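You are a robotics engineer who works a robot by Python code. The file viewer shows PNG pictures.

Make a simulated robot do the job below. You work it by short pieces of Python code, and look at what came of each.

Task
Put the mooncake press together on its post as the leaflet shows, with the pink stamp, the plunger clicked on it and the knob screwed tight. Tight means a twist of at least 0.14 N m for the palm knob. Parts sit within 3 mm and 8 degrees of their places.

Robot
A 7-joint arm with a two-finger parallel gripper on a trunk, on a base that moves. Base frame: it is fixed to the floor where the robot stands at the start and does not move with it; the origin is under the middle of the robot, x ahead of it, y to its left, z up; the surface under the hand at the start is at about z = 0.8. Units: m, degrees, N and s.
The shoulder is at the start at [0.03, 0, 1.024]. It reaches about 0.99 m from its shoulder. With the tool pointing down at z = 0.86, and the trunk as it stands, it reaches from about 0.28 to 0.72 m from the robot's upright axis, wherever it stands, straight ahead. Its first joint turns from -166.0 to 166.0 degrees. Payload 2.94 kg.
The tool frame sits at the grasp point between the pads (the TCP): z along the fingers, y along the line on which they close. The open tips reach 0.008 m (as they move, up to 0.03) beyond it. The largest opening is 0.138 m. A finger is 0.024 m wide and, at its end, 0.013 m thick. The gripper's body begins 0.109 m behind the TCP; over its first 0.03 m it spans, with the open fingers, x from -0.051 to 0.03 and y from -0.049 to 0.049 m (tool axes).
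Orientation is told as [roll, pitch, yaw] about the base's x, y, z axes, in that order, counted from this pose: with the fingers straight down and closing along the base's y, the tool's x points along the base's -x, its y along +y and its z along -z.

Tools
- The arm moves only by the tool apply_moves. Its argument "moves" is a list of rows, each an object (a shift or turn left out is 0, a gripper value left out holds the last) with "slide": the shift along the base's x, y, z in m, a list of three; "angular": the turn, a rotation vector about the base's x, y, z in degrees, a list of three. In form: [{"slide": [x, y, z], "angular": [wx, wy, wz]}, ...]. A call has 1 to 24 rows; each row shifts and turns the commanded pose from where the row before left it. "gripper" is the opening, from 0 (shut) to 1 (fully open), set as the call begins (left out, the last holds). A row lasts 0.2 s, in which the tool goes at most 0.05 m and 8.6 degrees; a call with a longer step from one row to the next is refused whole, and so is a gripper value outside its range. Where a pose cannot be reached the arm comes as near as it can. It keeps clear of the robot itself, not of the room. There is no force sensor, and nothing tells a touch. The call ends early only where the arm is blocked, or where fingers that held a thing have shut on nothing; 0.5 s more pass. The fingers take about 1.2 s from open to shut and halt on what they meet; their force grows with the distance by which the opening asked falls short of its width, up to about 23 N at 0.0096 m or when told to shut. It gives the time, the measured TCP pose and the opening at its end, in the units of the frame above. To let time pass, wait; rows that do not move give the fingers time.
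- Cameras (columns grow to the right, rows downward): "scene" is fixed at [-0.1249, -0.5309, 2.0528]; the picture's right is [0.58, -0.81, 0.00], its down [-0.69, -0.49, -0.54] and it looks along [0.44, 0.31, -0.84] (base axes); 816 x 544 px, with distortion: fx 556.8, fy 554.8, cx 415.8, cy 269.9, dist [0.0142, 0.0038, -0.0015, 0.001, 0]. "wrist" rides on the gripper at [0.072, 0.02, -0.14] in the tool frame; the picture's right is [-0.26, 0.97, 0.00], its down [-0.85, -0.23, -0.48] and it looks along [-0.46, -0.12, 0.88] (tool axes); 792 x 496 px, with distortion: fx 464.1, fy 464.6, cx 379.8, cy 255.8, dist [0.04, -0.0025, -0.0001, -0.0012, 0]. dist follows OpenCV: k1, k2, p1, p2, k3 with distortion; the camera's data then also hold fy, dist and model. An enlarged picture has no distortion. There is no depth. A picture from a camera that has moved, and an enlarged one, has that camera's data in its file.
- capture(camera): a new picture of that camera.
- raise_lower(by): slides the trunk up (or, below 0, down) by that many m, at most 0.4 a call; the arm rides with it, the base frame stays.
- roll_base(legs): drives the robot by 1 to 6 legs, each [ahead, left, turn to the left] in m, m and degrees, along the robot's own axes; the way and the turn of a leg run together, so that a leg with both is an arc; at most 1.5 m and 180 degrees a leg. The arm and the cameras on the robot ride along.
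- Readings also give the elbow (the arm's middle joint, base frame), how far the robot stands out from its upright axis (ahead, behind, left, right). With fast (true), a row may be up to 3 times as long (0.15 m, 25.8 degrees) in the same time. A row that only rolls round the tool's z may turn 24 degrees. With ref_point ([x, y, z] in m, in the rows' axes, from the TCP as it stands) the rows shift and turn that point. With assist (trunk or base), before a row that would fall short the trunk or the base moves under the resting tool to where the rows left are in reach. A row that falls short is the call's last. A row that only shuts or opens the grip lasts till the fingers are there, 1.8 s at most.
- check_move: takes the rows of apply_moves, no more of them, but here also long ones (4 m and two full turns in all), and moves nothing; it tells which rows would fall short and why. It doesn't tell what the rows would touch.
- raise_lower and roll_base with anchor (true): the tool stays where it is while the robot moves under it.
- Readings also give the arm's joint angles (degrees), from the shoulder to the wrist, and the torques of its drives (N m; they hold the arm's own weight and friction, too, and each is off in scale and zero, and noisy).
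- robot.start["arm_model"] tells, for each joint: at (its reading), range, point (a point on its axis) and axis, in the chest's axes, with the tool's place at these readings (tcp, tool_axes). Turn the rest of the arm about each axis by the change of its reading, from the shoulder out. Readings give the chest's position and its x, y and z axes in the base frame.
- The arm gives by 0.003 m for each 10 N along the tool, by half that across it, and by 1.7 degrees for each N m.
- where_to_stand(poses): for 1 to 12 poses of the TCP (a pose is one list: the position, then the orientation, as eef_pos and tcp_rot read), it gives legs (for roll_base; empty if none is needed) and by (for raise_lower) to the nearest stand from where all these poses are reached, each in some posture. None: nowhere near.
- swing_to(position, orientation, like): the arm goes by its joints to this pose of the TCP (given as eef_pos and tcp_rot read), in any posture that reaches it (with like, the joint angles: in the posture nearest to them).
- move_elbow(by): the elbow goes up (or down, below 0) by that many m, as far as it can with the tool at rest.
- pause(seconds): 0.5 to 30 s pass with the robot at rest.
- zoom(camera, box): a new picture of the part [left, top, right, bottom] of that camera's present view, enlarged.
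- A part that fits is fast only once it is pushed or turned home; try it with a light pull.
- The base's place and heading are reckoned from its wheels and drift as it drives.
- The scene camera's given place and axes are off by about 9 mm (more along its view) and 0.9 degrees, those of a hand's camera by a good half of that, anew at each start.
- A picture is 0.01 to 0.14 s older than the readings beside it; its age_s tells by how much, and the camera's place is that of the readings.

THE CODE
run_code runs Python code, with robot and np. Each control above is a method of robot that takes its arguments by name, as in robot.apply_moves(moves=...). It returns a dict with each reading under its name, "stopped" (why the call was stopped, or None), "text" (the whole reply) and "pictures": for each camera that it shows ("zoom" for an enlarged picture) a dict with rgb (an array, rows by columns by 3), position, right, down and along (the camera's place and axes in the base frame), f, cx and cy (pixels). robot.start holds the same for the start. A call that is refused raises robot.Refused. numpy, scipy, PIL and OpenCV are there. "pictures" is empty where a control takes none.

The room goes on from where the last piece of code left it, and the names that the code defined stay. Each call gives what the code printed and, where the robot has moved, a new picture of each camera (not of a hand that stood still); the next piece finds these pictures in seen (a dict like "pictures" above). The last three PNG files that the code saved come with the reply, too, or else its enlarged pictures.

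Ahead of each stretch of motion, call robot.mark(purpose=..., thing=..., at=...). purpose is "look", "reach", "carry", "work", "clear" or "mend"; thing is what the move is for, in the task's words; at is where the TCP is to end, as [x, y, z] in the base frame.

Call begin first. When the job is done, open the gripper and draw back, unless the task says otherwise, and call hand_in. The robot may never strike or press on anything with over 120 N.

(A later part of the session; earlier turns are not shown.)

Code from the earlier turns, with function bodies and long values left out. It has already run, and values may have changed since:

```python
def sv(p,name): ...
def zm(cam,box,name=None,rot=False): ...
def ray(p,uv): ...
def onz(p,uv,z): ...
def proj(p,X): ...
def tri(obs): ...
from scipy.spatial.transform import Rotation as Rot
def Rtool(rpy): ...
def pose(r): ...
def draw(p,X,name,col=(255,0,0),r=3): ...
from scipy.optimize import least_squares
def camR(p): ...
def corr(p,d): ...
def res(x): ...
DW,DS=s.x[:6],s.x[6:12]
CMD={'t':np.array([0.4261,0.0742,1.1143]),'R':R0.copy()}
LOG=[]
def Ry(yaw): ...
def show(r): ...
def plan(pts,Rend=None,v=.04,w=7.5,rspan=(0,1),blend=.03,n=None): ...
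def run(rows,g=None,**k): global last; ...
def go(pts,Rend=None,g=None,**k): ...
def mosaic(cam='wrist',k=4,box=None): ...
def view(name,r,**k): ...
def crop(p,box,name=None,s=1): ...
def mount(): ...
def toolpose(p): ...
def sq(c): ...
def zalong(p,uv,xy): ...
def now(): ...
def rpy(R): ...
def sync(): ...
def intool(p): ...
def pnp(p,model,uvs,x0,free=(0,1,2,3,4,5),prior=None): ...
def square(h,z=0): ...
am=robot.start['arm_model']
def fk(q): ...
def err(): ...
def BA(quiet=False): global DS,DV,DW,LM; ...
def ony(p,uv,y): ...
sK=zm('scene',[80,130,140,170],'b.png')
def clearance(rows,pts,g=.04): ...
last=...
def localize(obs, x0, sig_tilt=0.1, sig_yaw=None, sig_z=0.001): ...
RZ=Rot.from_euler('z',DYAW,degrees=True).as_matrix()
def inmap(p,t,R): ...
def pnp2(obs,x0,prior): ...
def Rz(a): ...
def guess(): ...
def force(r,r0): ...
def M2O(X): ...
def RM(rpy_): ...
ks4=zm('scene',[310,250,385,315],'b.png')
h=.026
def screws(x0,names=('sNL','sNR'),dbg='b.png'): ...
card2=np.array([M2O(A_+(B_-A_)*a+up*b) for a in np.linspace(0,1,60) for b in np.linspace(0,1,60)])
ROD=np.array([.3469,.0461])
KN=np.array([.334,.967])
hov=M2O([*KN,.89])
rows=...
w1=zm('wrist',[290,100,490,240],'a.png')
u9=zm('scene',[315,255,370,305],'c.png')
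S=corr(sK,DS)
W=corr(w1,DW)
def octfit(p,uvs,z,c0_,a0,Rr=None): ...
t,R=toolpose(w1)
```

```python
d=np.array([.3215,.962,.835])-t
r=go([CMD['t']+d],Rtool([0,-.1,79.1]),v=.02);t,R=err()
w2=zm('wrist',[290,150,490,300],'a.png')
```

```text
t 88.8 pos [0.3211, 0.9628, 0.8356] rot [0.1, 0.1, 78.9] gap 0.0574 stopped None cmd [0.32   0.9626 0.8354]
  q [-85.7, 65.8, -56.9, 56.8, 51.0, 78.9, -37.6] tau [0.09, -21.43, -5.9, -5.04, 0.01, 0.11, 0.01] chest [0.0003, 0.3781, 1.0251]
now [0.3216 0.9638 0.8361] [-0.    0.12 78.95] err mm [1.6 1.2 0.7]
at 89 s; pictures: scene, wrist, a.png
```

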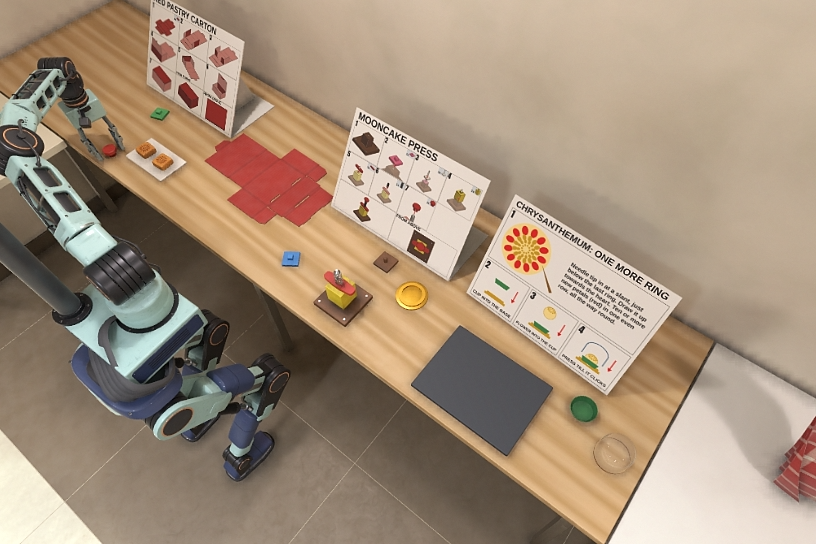

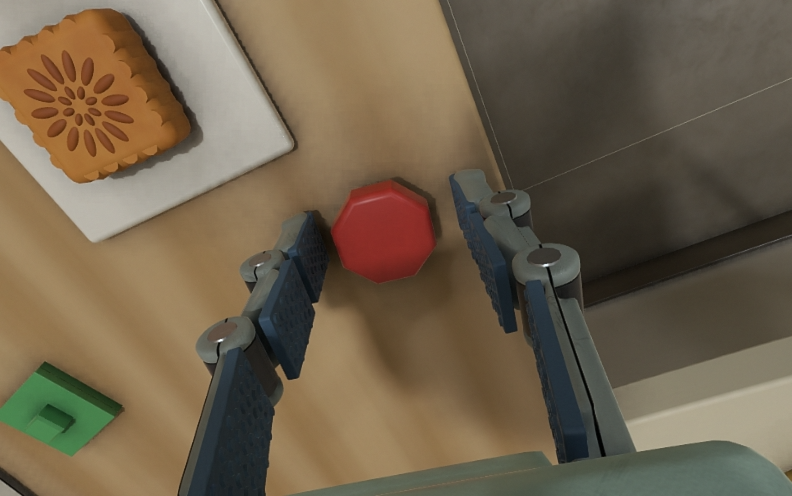

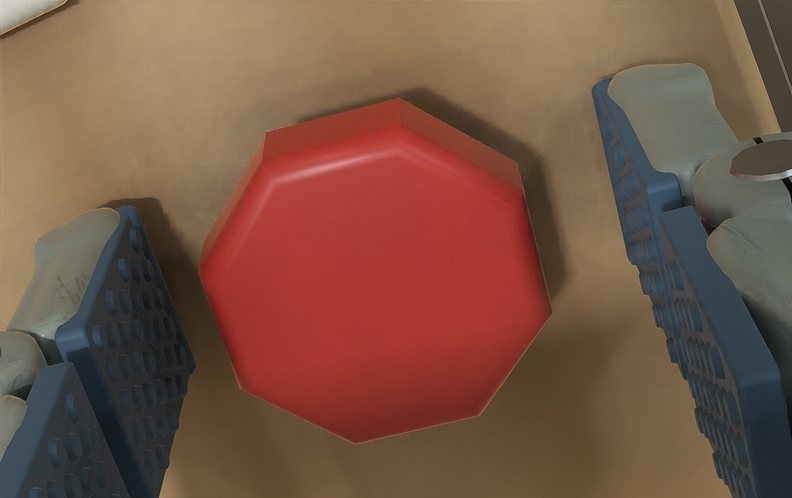

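```python
W2=corr(w2,DW);W1=corr(w1,DW)
for z in(.808,.81,.812):
    x,e_=octfit(W2,[(266,131),(399,97),(519,163)],z,t[:2],12);print('bottom',z,x,e_,R.T@(np.r_[x[:2],z]-t))
for z in(.818,.82,.822):
    x,e_=octfit(W2,[(198,271),(239,388),(355,444),(481,416),(552,313)],z,t[:2],12);print('top',z,x,e_,R.T@(np.r_[x[:2],z]-t))
w3=zm('scene',[75,115,145,172],'a.png')
```

```text
bottom 0.808 [ 0.3241  0.9667 10.961   0.022 ] 0.12 [-0.0033 -0.0019  0.0281]
bottom 0.81 [ 0.3237  0.9658 10.961   0.0218] 0.12 [-0.0024 -0.0017  0.0261]
bottom 0.812 [ 0.3233  0.965  10.961   0.0215] 0.12 [-0.0015 -0.0015  0.0241]
top 0.818 [ 0.3238  0.9662 11.0878  0.0217] 0.14 [-0.0028 -0.0017  0.0181]
top 0.82 [ 0.3233  0.9653 11.0878  0.0214] 0.14 [-0.0018 -0.0014  0.0161]
top 0.822 [ 0.3229  0.9644 11.0878  0.0211] 0.13 [-0.0009 -0.0012  0.0141]
at 89 s; pictures: a.png
```

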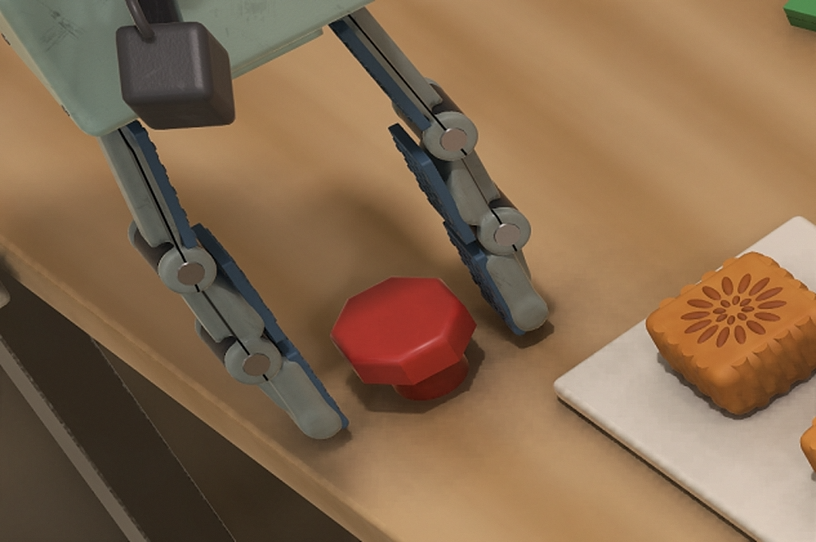

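```python
r0=last
r=run([{'slide':[.0011,.0006,0]},{},{},{}],g=0.);t,R=err()
w4=zm('wrist',[290,150,490,300],'a.png');w5=zm('scene',[75,115,145,172],'b.png')
```

```text
t 89.6 pos [0.3222, 0.9634, 0.8365] rot [0.1, 0.1, 78.9] gap 0.0419 stopped None cmd [0.3211 0.9632 0.8354]
  q [-85.4, 66.0, -56.8, 56.3, 51.0, 79.1, -37.4] tau [-0.62, -21.64, -5.54, -5.37, -0.06, 0.13, 0.06] chest [0.0003, 0.3781, 1.0251]
now [0.3227 0.9638 0.8367] [ 0.07  0.09 78.87] err mm [1.6 0.6 1.2]
at 90 s; pictures: scene, wrist, a.png, b.png
```

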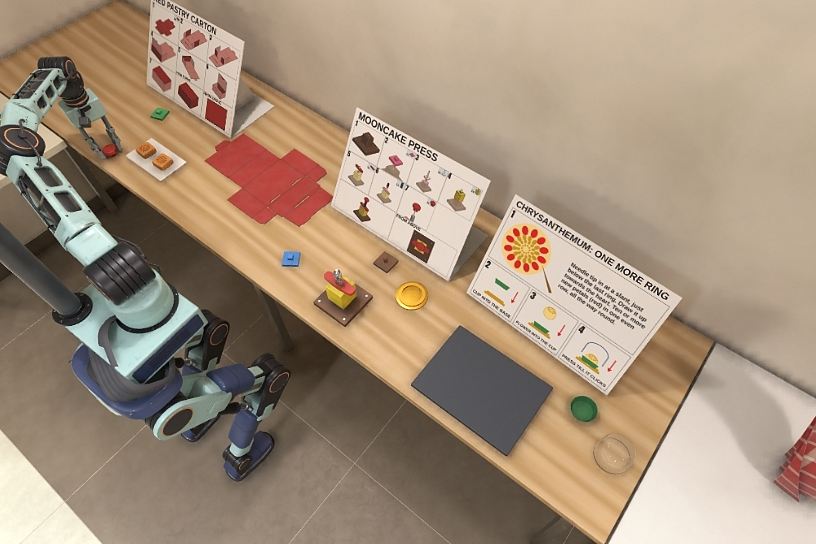

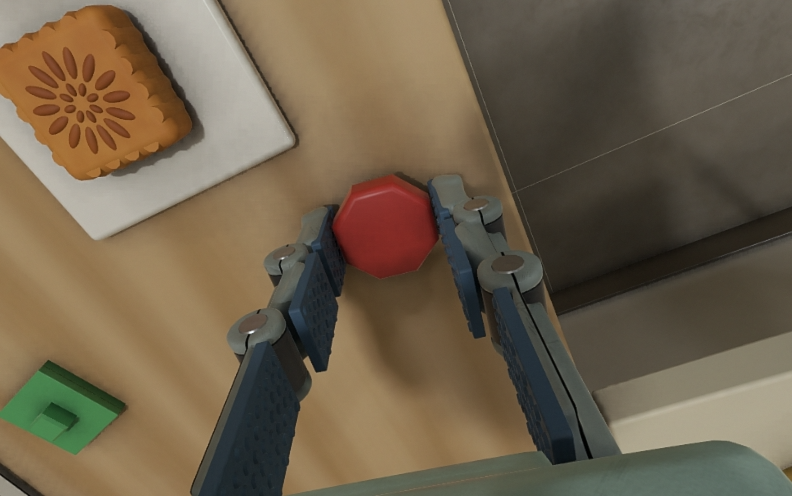

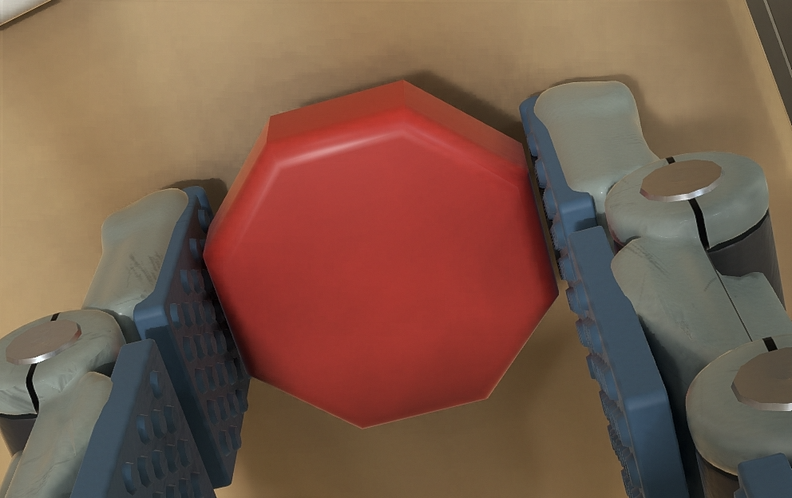

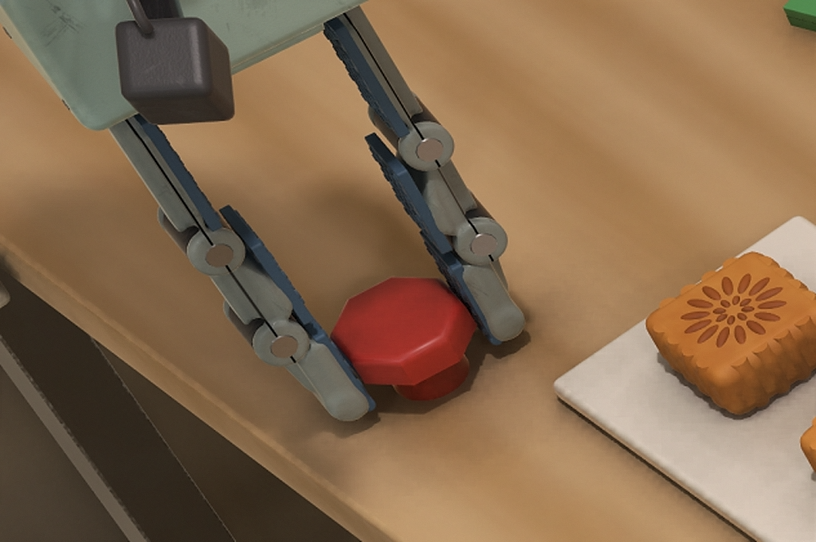

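```python
def octo(angs,z,Rr=.021): return [(Rr*np.cos(np.radians(a)),Rr*np.sin(np.radians(a)),z) for a in angs]
Wt=intool(w4)
xa,e_=pnp(Wt,octo([-67.5,-112.5,-157.5,157.5,112.5],0),[(204,255),(245,372),(362,429),(488,399),(559,294)],[0,0,.014,0,0,0],free=(0,1,2,5));print(xa,e_)
xb,e_=pnp(Wt,octo([-22.5,22.5,67.5],0),[(270,115),(403,79),(524,144)],[0,0,.024,0,0,0],free=(0,1,2,5));print(xb,e_)
KH=np.array([xa[0],xa[1],.038])
Rt=Rtool([0,0,60]);tgt=M2O(np.r_[ROD,.957]-Rt@KH);print(tgt)
rows=plan([CMD['t']+[0,0,.13],[.45,.60,1.01],[.45,.25,1.03],tgt+[0,0,.03],tgt],RZ@Rt,v=.05,blend=.1,rspan=(.1,.9))
print(len(rows),max(np.linalg.norm(m['slide']) for m in rows));print(np.cumsum([m['slide'] for m in rows],0)[-5:]+CMD['t'])
print(robot.check_move(moves=rows)['text'])
```

```text
[ 0.0014  0.0002  0.0136  0.      0.     -0.0776] 1.2
[ 0.0021  0.0002  0.0205  0.      0.     -0.2713] 0.9
[0.354  0.0457 0.994 ]
24 0.04879228665619191
[[0.4098 0.1647 1.0275]
 [0.3892 0.1205 1.0261]
 [0.3685 0.0765 1.0223]
 [0.3541 0.0458 1.0095]
 [0.354  0.0457 0.994 ]]
every row is in reach
at 90 s; pictures: scene, wrist
```

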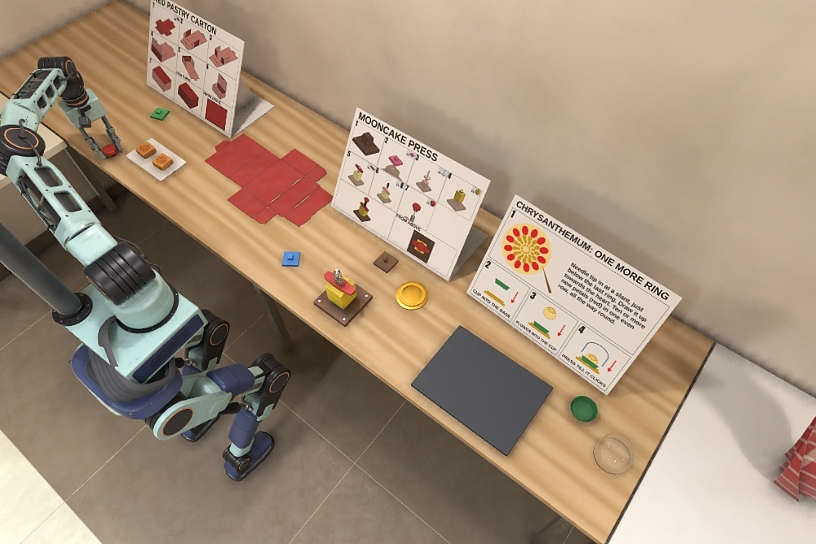

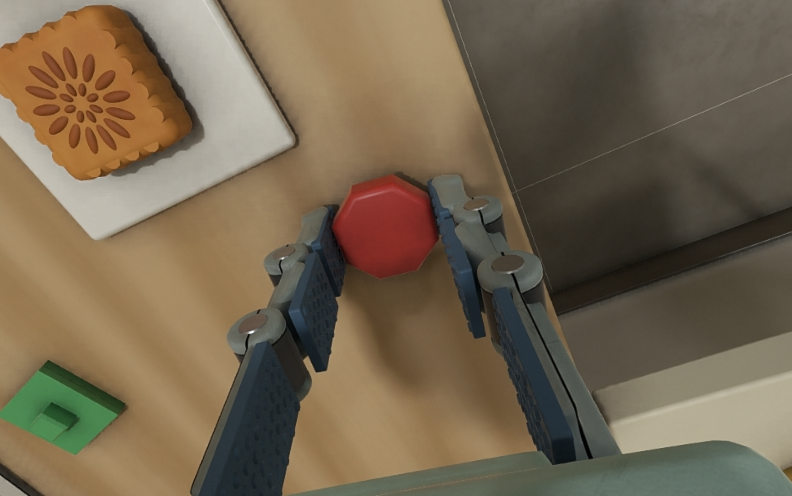

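```python
robot.mark(purpose='carry',thing='palm knob',at=(tgt-[0,0,.012]).tolist())
r=run(rows);err();r0=r;print([l for l in r['text'].split('\n') if 'allow' in l])
t,R=now()
def O2M(X): return RZ.T@(np.array(X)-[.3511,.0354,.9635])+[.3446,.037,.9645]
tm0,c0=O2M(CMD['t']),CMD['t'].copy()
w6=zm('wrist',[290,150,490,300],'a.png');w7=zm('scene',[305,240,375,305],'c.png');w8=zm('wrist',[260,0,520,200],'b.png')
```

```text
t 94.9 pos [0.354, 0.0458, 0.9959] rot [-0.3, 0.3, 61.2] gap 0.0419 stopped None cmd [0.354  0.0457 0.994 ]
  q [-4.2, 29.1, -69.6, 96.4, 28.2, 74.2, -130.8] tau [0.14, -11.3, -4.23, -6.91, -0.02, -0.12, -0.02] chest [0.0002, 0.3781, 1.0252]
now [0.3528 0.0459 0.9961] [-0.19  0.3  61.23] err mm [-1.2  0.2  2.1]
["joints allow a turn about the tool's z of: [330.0, -50.0]"]
at 95 s; pictures: scene, wrist, a.png, c.png, b.png
```

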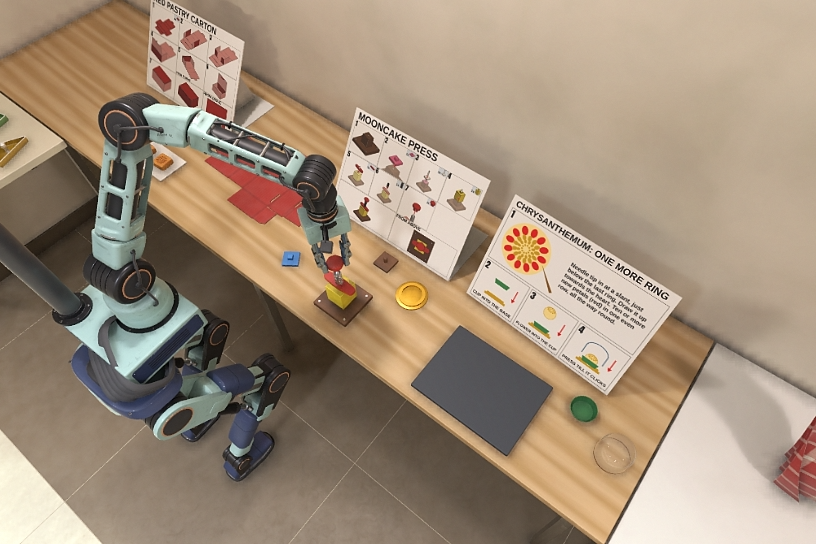

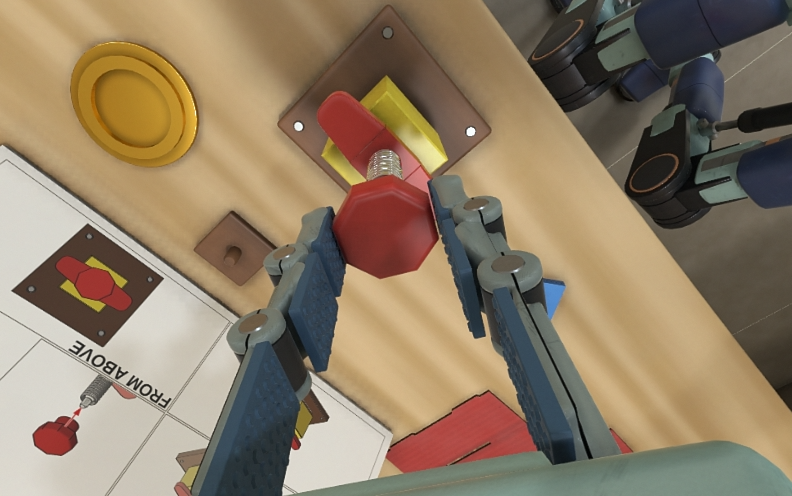

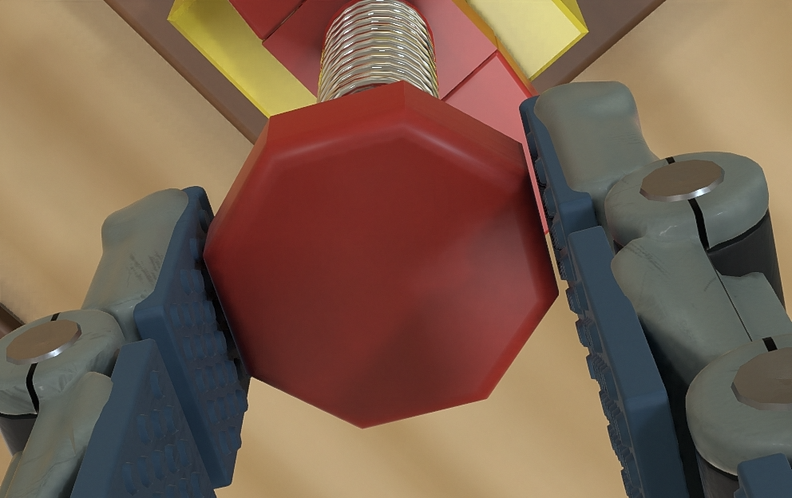

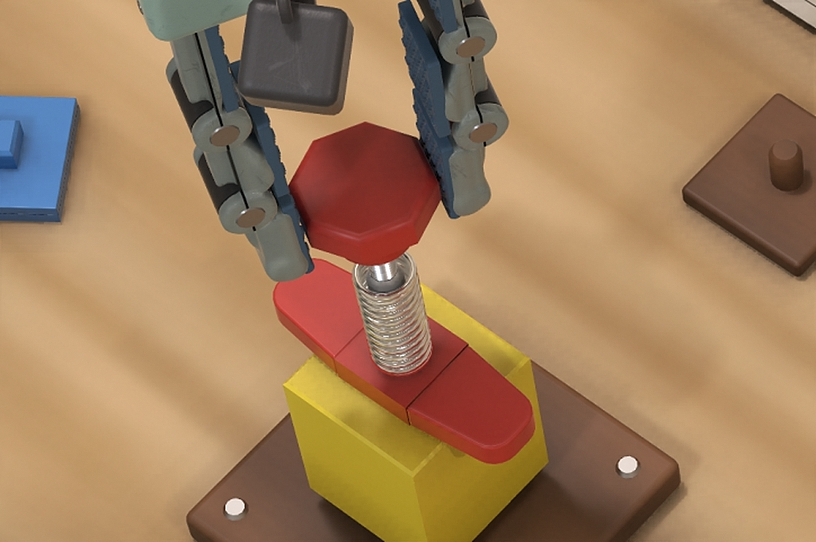

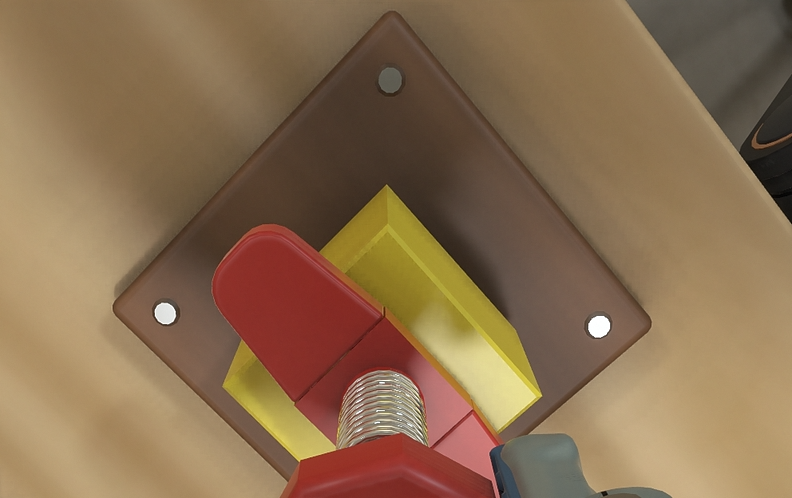

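```python
Wf=seen['wrist']
ob=screws(guess(),('sNL','sNR','sFR'))
tm,Rm=localize(ob,guess(),sig_tilt=.05,sig_yaw=.1,sig_z=.002)
KH=np.array([.0008,.0001,.039]);print('hub bottom',tm+Rm@KH)
S=corr(w7,DS)
print('rod tip from scene',onz(corr(u9,DS),(344.5,164.5),.9466),onz(corr(ks4,DS),(317.5,168),.9466))
Wm=inmap(w8,tm,Rm)
ob2=[(S,(-h,h,.0612),(283,385)),(S,(-h,-h,.0612),(413,477)),(S,(h,-h,.0612),(531,358)),(S,(-h,h,0),(310,488)),(S,(h,-h,0),(548,461)),(Wm,(-h,-h,0),(386.5,184)),(Wm,(-h,h,.0612),(543,395)),(Wm,(h,-h,.0612),(221.5,385))]
xs,e_=pnp2(ob2,[.347,.046,.82,0,0,-2],[.01]*3+[1,1,5]);print('sleeve',xs,e_)
pts=np.array(octo(np.arange(22.5,360,45),.015,.0212)+octo(np.arange(22.5,360,45),.024,.0212)+octo(np.arange(0,360,15),.039,.011))+[.0008,.0001,0]
w9=zm('scene',[318,250,354,284]);draw(corr(w9,DS),tm+pts@Rm.T,'a.png',(0,255,0),2)
```

```text
loc [ 0.3475  0.0477  0.9964 -0.1937  0.3048 59.9909] res [ 0.3 -0.   0.   0.3 -0.3 -0.3  0.   0.   0.7 -0.2]
hub bottom [0.347  0.0468 0.9574]
rod tip from scene [0.3474 0.0463 0.9466] [0.3473 0.0463 0.9466]
sleeve [ 0.3469  0.046   0.8206  0.154   0.0289 -2.0015] [-0.3 -0.5  0.   0.3 -1.1 -0.1 -0.  -0.5  0.2  0.5  0.1 -0.1 -1.  -0.7
  0.1  0.4 -0.   0.   0.1  0.2  0.  -0. ]
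at 95 s; pictures: b.png, a.png
```

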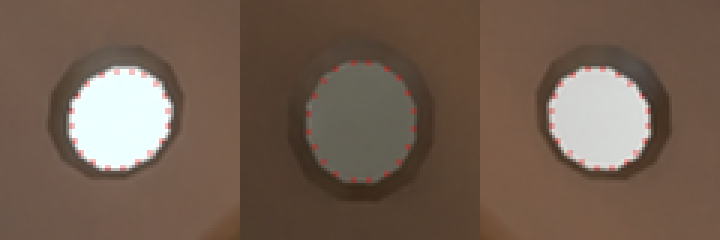

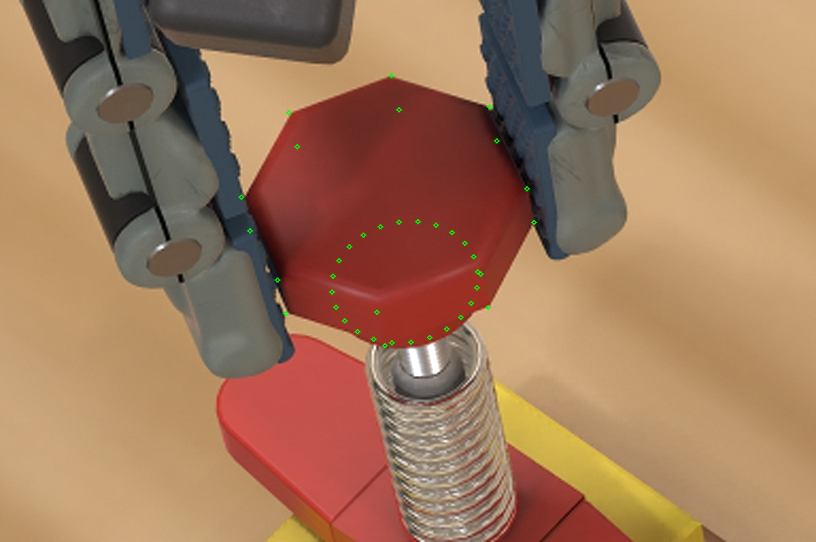

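```python
ROD=np.array([.3472,.0462])
Rt=Rtool([0,0,85]);dR=RZ@(Rt@Rm.T)@RZ.T
d=np.r_[ROD,.944]-Rt@KH-tm;print(d)
tm0,c0=tm.copy(),CMD['t'].copy()
rv=Rot.from_matrix(dR).as_rotvec(degrees=True)
rows=[{'slide':[d[0]/3,d[1]/3,-.0028],'angular':(rv/3).tolist()} for i in range(3)]+[{'slide':[0,0,(d[2]+.0084)/3]}]*3
r=run(rows);err();force(r,r0)
tm,Rm=localize(screws(guess(),('sNR','sFR')),guess(),sig_tilt=.05,sig_yaw=.1,sig_z=.004);print('hub bottom',tm+Rm@KH)
w10=zm('scene',[318,250,354,284]);draw(corr(w10,DS),tm+pts@Rm.T,'a.png',(0,255,0),2)
```

```text
[-0.0001 -0.0007 -0.0134]
t 96.2 pos [0.3545, 0.0442, 0.9847] rot [0.3, -0.1, 86.1] gap 0.0419 stopped None cmd [0.3539 0.0449 0.9806]
  q [0.1, 27.1, -62.3, 96.8, 24.9, 71.7, -153.0] tau [-0.94, -10.35, -2.93, -5.95, 0.09, -0.2, 0.04] chest [0.0001, 0.3782, 1.0255]
now [0.3549 0.0454 0.9837] [ 0.23  0.05 86.14] err mm [1.  0.5 3. ]
force on tool [-1.  -0.3  3.9] dtau [-1.08  0.95  1.3   0.96  0.11 -0.08  0.06]
loc [ 0.3485  0.0463  0.9842  0.2247  0.0477 84.9466] res [-0.  -0.2  0.   0.3 -0.   0.   0.3  0.3]
hub bottom [0.3482 0.0455 0.9452]
at 96 s; pictures: scene, wrist, b.png, a.png
```

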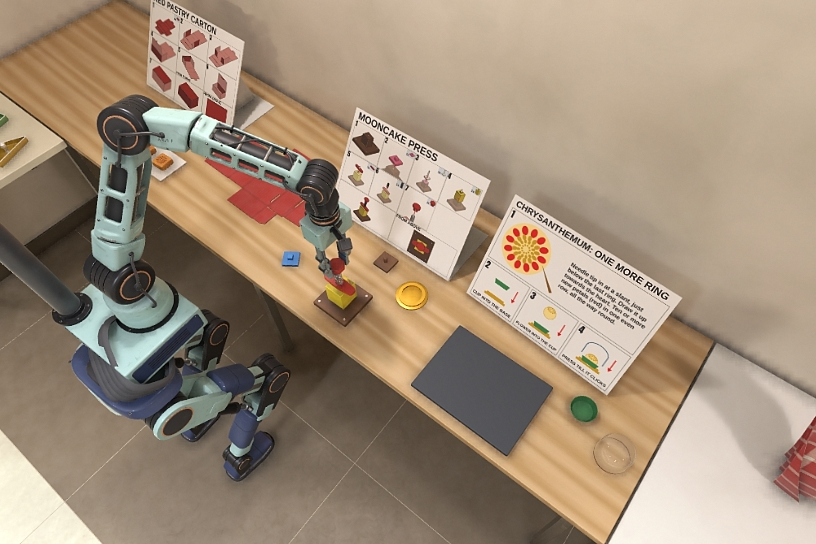

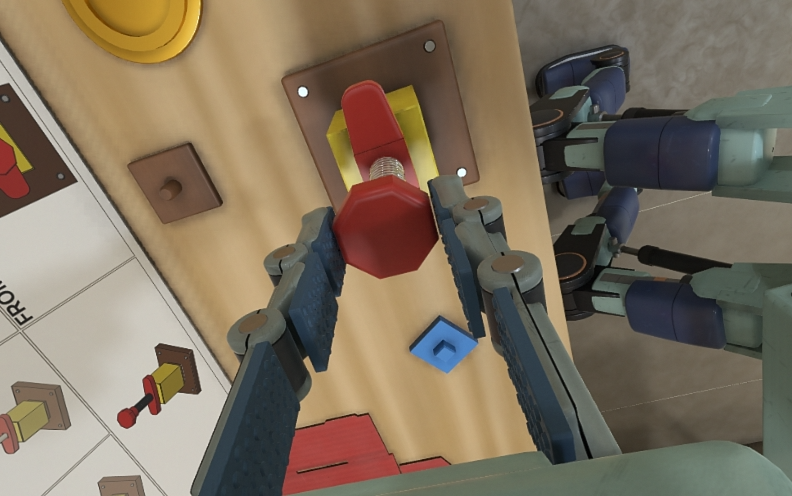

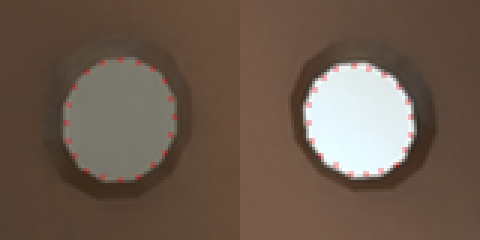

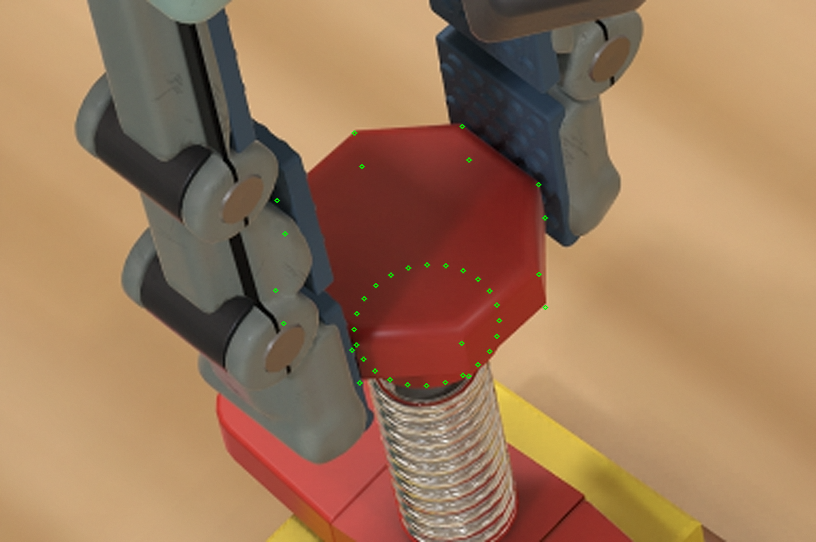

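```python
def screwrows(deg,dz,extra=(0,0,0),step=8.5):
    n=int(np.ceil(abs(deg)/step));R=CMD['R'].copy();rows=[]
    for i in range(n):
        Rn=Rz(-deg/n)@R;s=R@KH-Rn@KH+[0,0,dz/n];R=Rn
        if i<2:s=s+np.array(extra)/min(n,2)
        rows.append({'slide':s.tolist(),'angular':[0,0,-deg/n]})
    return rows
def vis(x0):
    t,R=np.array(x0[:3]),Rtool(x0[3:]);q={n:R.T@(LM[n]-t) for n in('sNL','sNR','sFL','sFR')}
    return [n for n in q if q[n][0]>-.02]
def state():
    global tm,Rm
    t,R=err();g_=np.r_[tm,rpy(RZ.T@R)];g_[2]=t[2]+.0005
    tm,Rm=localize(screws(g_,vis(g_)),g_,sig_tilt=.05,sig_yaw=.1,sig_z=.003);print('hub bottom',tm+Rm@KH)
    p=zm('scene',[308,250,376,315]);draw(corr(p,DS),tm+pts@Rm.T,'a.png',(0,255,0),1);return p
robot.mark(purpose='work',thing='palm knob',at=(CMD['t']-[0,0,.008]).tolist())
r=run(screwrows(102,-.001,(-.0007,.0005,-.0003)));force(r,r0);_=state()
```

```text
t 99.1 pos [0.3552, 0.0448, 0.9808] rot [0.1, -0.1, -15.6] gap 0.0419 stopped None cmd [0.3534 0.0445 0.9793]
  q [-8.0, 43.3, -84.4, 97.3, 43.8, 80.9, -66.2] tau [0.05, -12.54, -6.23, -6.28, -0.08, 0.12, -0.02] chest [0.0003, 0.378, 1.0253]
force on tool [ 1.4 -0.8 -3.8] dtau [-0.09 -1.24 -2.    0.63 -0.06  0.24  0.  ]
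now [0.354  0.0445 0.98  ] [  0.11  -0.04 -15.66] err mm [0.6 0.1 0.7]
loc [  0.3488   0.0457   0.9808   0.114   -0.0437 -16.895 ] res [ 0.1  0.1 -0.1 -0.1  0.   0.   0.1 -0.1]
hub bottom [0.3481 0.0461 0.9418]
at 99 s; pictures: scene, wrist, b.png, a.png
```

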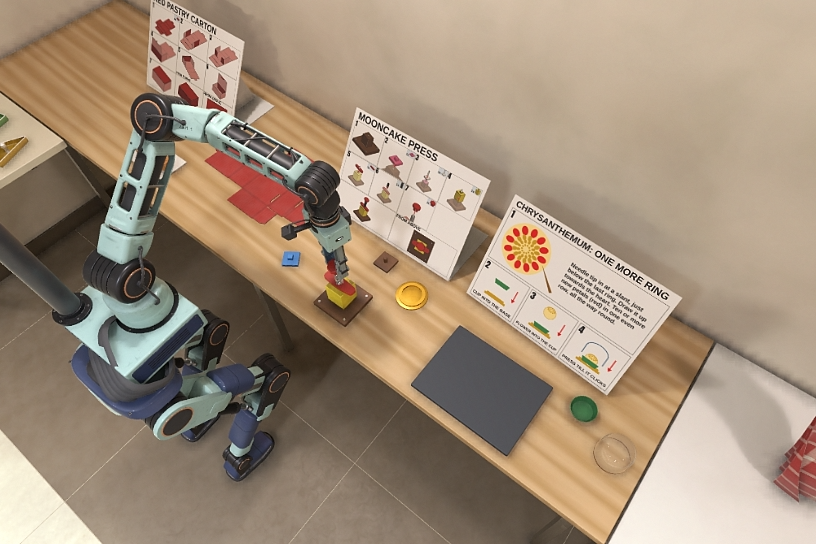

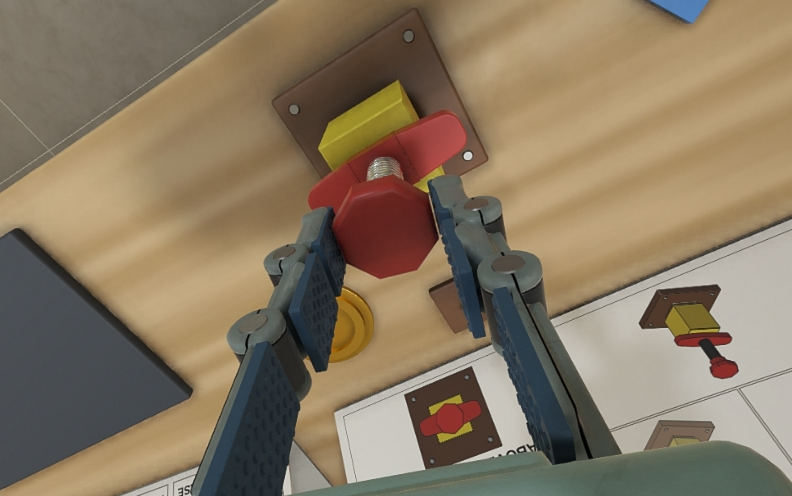

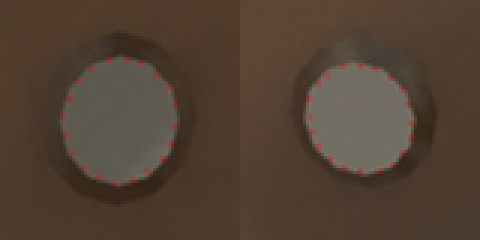

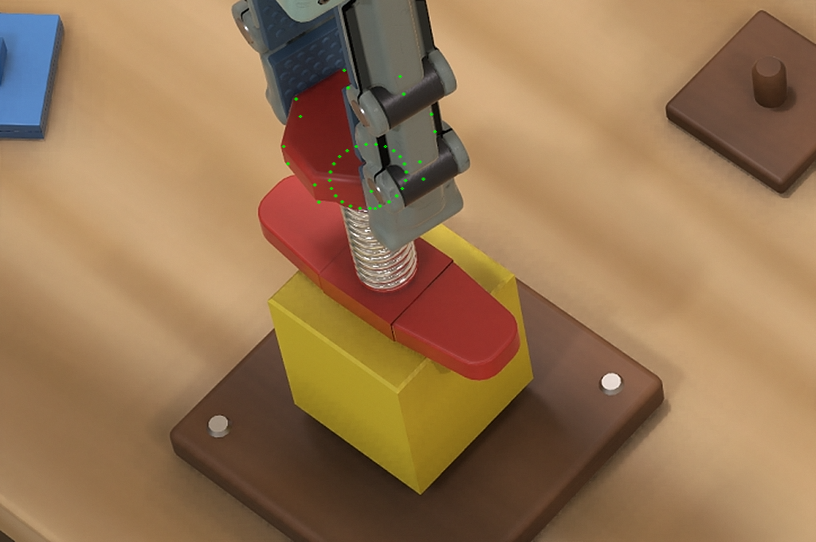

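```python
def greg(q):
    T=np.eye(4);J=[];Ts=[]
    for i in range(7):
        a=np.array(am['axis'][i]);a=a/np.linalg.norm(a);p=np.array(am['point'][i])
        J.append((T[:3,:3]@p+T[:3,3],T[:3,:3]@a))
        Ri=Rot.from_rotvec(a*np.radians(q[i]-am['at'][i])).as_matrix();Ti=np.eye(4);Ti[:3,:3]=Ri;Ti[:3,3]=p-Ri@p;T=T@Ti;Ts.append(T)
    Y=np.zeros((7,18))
    for j in range(7):
        for k in range(max(j,1),7): Y[j,3*(k-1):3*k]=np.cross([0,0,1],J[j][1])@Ts[k][:3,:3]
    return Y
Q=np.array([l['joint angles'] for _,_,l in LOG]);TAU=np.array([l['joint torques'] for _,_,l in LOG]);TT=np.array([l['time_s'] for _,_,l in LOG])
free=np.array([t_<95.5 and t_ not in(39.0,39.8,41.4,55.0,69.4,70.2) for t_ in TT]);Ys=np.array([greg(q) for q in Q])
sg=np.array([.35,.3,.25,.22,.07,.07,.03])
def gm(x,Y): return (Y@x[:18])*(1+x[18:25])+x[25:]
GX=least_squares(lambda x:np.r_[((gm(x,Ys[free])-TAU[free])/sg).ravel(),x[:18]/20,x[18:25]/.05,x[25:]/.5],np.zeros(32),loss='soft_l1').x
print((gm(GX,Ys[free])-TAU[free]).std(0),GX[18:],free.sum())
def load(r):
    q=r['joint angles'];t,R,J=fk(q);t=t+R@[0,0,.03];A=np.array([np.r_[np.cross(a,t-p),a[2]] for p,a in J])
    dt=np.array(r['joint torques'])-gm(GX,greg(q));F=-np.linalg.lstsq(A/sg[:,None],dt/sg,rcond=None)[0];print('t',r['time_s'],'load Fxyz',F[:3].round(1),'Mz',F[3].round(3),'dtau',dt.round(2));return F
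for _,_,l in LOG[-4:]:load(l)
```

```text
[0.2857 0.3144 0.158  0.2141 0.0551 0.0597 0.0273] [ 0.     -0.0042  0.0023  0.0152  0.0005 -0.0127 -0.0001 -0.3275  0.4643
  0.184   0.3717 -0.0187 -0.1826  0.0025] 40
t 89.6 load Fxyz [0.4 0.2 0.1] Mz 0.045 dtau [-0.29  0.41  0.27 -0.47 -0.05  0.14  0.06]
t 94.9 load Fxyz [0.  0.1 0.1] Mz -0.019 dtau [ 0.47 -0.16  0.1   0.07  0.   -0.03 -0.02]
t 96.2 load Fxyz [-0.6  0.1  4.4] Mz 0.03 dtau [-0.61  1.31  0.88  1.16  0.11 -0.11  0.04]
t 99.1 load Fxyz [ 0.1 -0.4 -1.2] Mz -0.03 dtau [ 0.38 -0.35  0.31 -0.59 -0.06  0.15 -0.02]
at 99 s; pictures: none, as the robot has not moved
```

```python
r=run(screwrows(110,-.0012,(-.0005,0,-.002)));load(r);_=state();print(rpy(CMD['R']))
```

```text
t 102.1 pos [0.3523, 0.0435, 0.9794] rot [0.3, -0.3, -125.9] gap 0.0419 stopped None cmd [0.3519 0.0445 0.9761]
  q [-7.3, 61.8, -101.0, 98.1, 60.5, 95.4, 32.2] tau [-0.41, -12.17, -6.83, -2.61, 0.14, 0.08, 0.02] chest [-0.0003, 0.3794, 1.0228]
t 102.1 load Fxyz [-0.3 -0.3  5.1] Mz 0.021 dtau [-0.08  1.75  1.51  0.97  0.1   0.11  0.02]
now [0.352  0.0438 0.9788] [   0.36   -0.12 -126.03] err mm [ 0.1 -0.7  2.7]
loc [   0.3453    0.0458    0.9793    0.3382   -0.1161 -126.423 ] res [ 2.7  4.1 -3.9  0.2  1.7 -4.3 -0.4  0.1  0.   8.4]
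hub bottom [0.346  0.0462 0.9403]
[   0.1937   -0.3048 -125.7683]
at 102 s; pictures: scene, wrist, b.png, a.png
```

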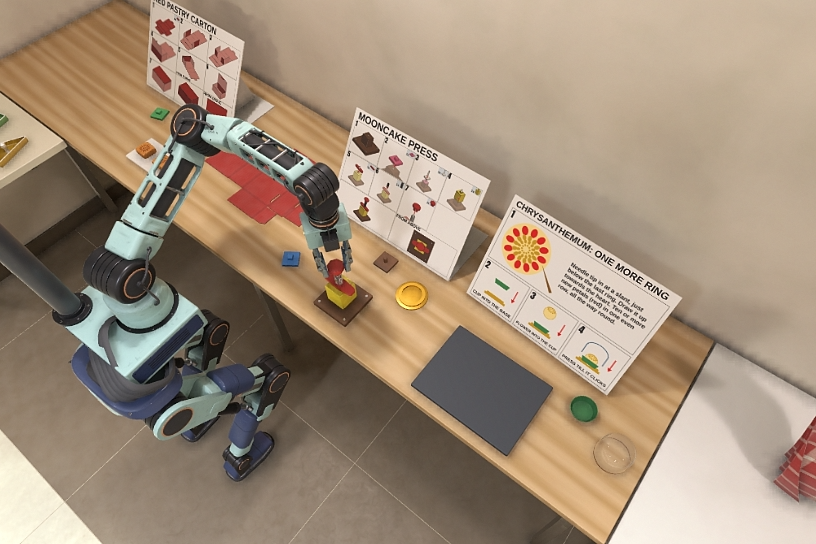

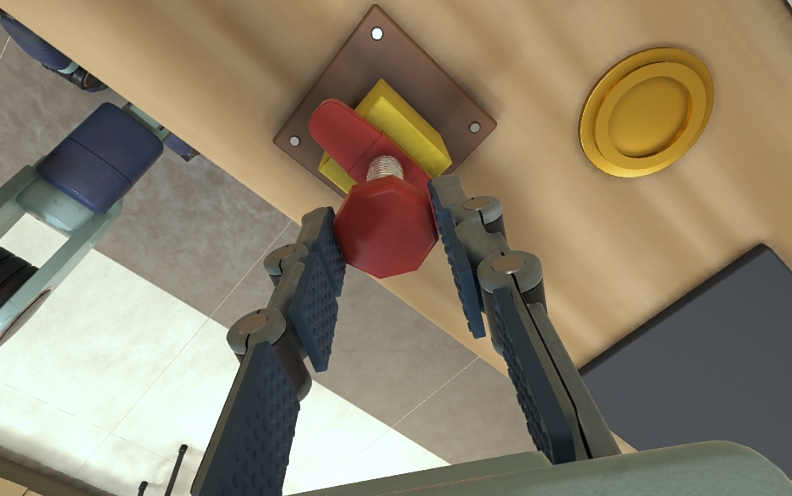

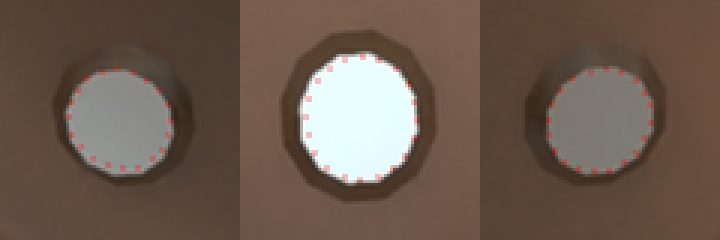

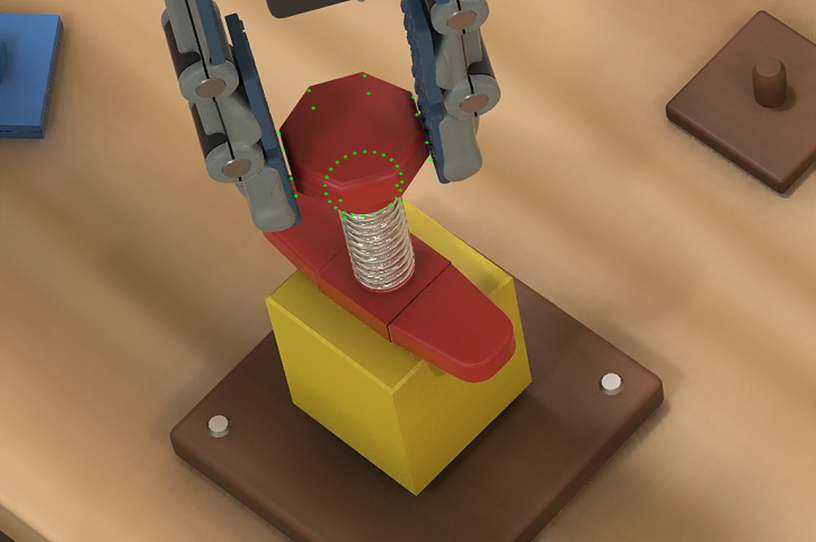

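```python
def state():
    global tm,Rm
    t,R=err();g_=np.r_[tm,rpy(RZ.T@R)];g_[2]=t[2]+.0005
    tm,Rm=localize(screws(g_,vis(g_)),g_,sig_tilt=.05,sig_yaw=1,sig_z=.003);print('hub bottom',tm+Rm@KH)
    p=zm('scene',[308,250,376,315]);draw(corr(p,DS),tm+pts@Rm.T,'a.png',(0,255,0),1);print([l for l in last['text'].split('\n') if 'allow' in l or 'elbow' in l]);return p
_=state()
rows=screwrows(135,-.0012,(.0004,0,0));ck_=robot.check_move(moves=rows)['text'];print(ck_)
if ck_=='every row is in reach':
    r=run(rows);load(r);_=state();print(rpy(CMD['R']))
```

```text
now [0.352  0.0438 0.9788] [   0.36   -0.12 -126.03] err mm [ 0.1 -0.7  2.7]
loc [   0.3454    0.0457    0.9791    0.3628   -0.1214 -125.8336] res [ 0.4 -0.2 -0.6 -0.   0.3  0.3  0.1 -0.  -0.1  1.4]
hub bottom [0.3461 0.0461 0.9401]
['elbow: [0.3455, 0.3921, 1.1998]', "joints allow a turn about the tool's z of: [140.0, -240.0]"]
every row is in reach
t 105.8 pos [0.3534, 0.0439, 0.9775] rot [0.2, -0.1, 98.9] gap 0.0419 stopped None cmd [0.353  0.0455 0.9749]
  q [-5.5, 68.4, -106.0, 97.6, 65.7, 101.9, 164.5] tau [0.31, -12.27, -6.24, -2.44, 0.4, -0.36, 0.09] chest [-0.0005, 0.3797, 1.023]
t 105.8 load Fxyz [-1.2  1.2  7.4] Mz 0.086 dtau [ 0.64  2.39  2.43  0.29  0.39 -0.27  0.09]
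now [0.3547 0.0454 0.9782] [ 0.17 -0.05 98.86] err mm [ 1.8 -0.1  3.3]
loc [ 0.3472  0.0472  0.9784  0.1717 -0.0452 97.9143] res [-0.  -0.   0.   0.  -0.  -0.  -0.1  0.3]
hub bottom [0.3471 0.0464 0.9394]
['elbow: [0.3616, 0.3855, 1.1653]', "joints allow a turn about the tool's z of: [10.0, -360.0]"]
[ 0.1937 -0.3048 99.2317]
at 106 s; pictures: scene, wrist, b.png, a.png
```

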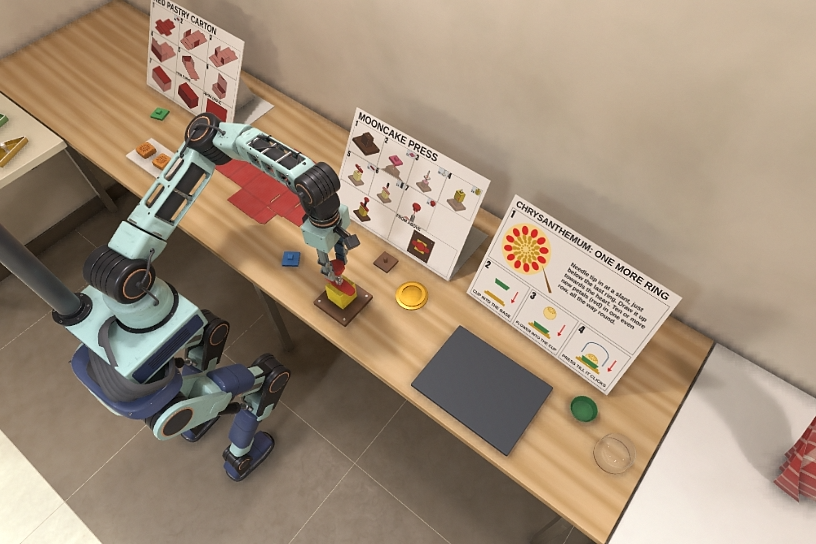

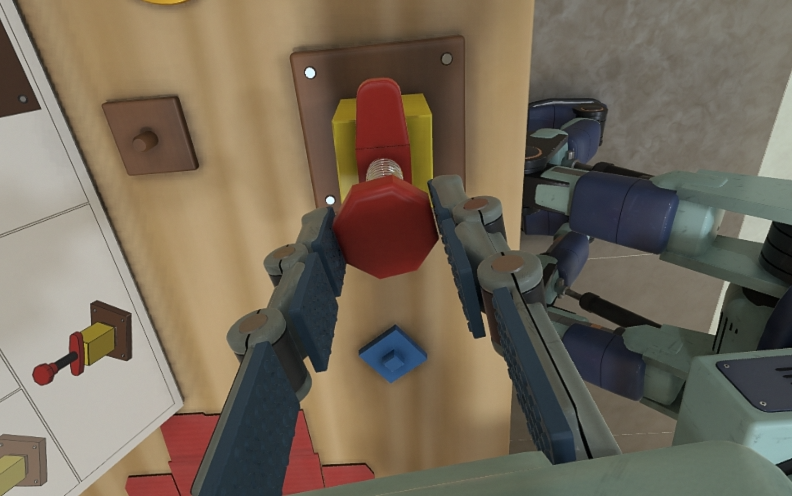

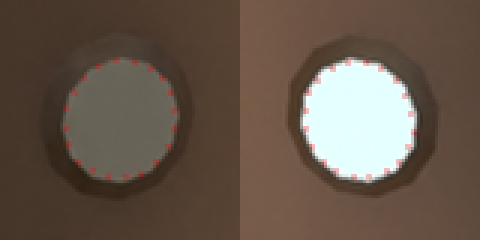

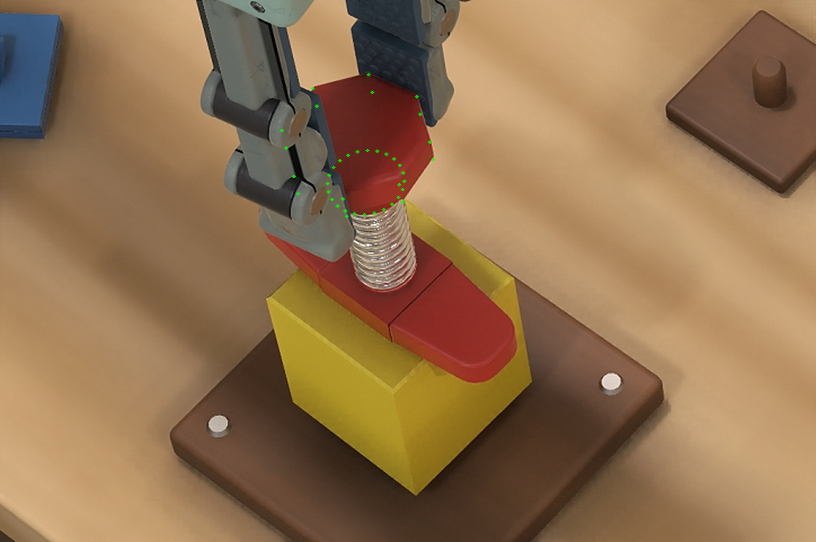

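```python
s=CMD['R']@[.0008,.0001,0]
robot.mark(purpose='work',thing='palm knob',at=(CMD['t']+s).tolist())
rows=[{'slide':[0,0,.002]},{'slide':[s[0],s[1],0]},{}]+[{'angular':(CMD['R']@[0,0,-a]).tolist()} for a in [12]+[22.5]*13+[10.5]]
ck_=robot.check_move(moves=rows)['text'];print(ck_)
r=run(rows,g=.056);load(r);_=state();print(rpy(CMD['R']))
x1=zm('wrist',[290,150,490,300],'c.png')
```

```text
every row is in reach
t 109.7 pos [0.355, 0.0437, 0.9764] rot [0.4, -0.1, 54.5] gap 0.0563 stopped None cmd [0.353  0.0447 0.9769]
  q [7.9, 22.9, -50.2, 97.4, 18.5, 68.8, -116.0] tau [-0.35, -11.54, -2.87, -7.57, 0.05, 0.11, 0.07] chest [-0.0012, 0.3793, 1.0234]
t 109.7 load Fxyz [ 0.  -0.4 -0.1] Mz 0.068 dtau [-0.02  0.64 -0.11 -0.24  0.08  0.17  0.07]
now [0.3547 0.0436 0.9764] [ 0.42  0.03 54.36] err mm [ 1.8 -1.1 -0.5]
loc [ 0.3478  0.0465  0.9773  0.4187  0.0257 52.6281] res [ 0.1 -0.  -0.   0.1 -0.1 -0.1  0.   0.   0.1 -0.5]
hub bottom [0.347  0.0461 0.9383]
['elbow: [0.1853, 0.3341, 1.3486]', "joints allow a turn about the tool's z of: [320.0, -60.0]"]
[ 0.3525 -0.0786 54.232 ]
at 110 s; pictures: scene, wrist, b.png, a.png, c.png
```

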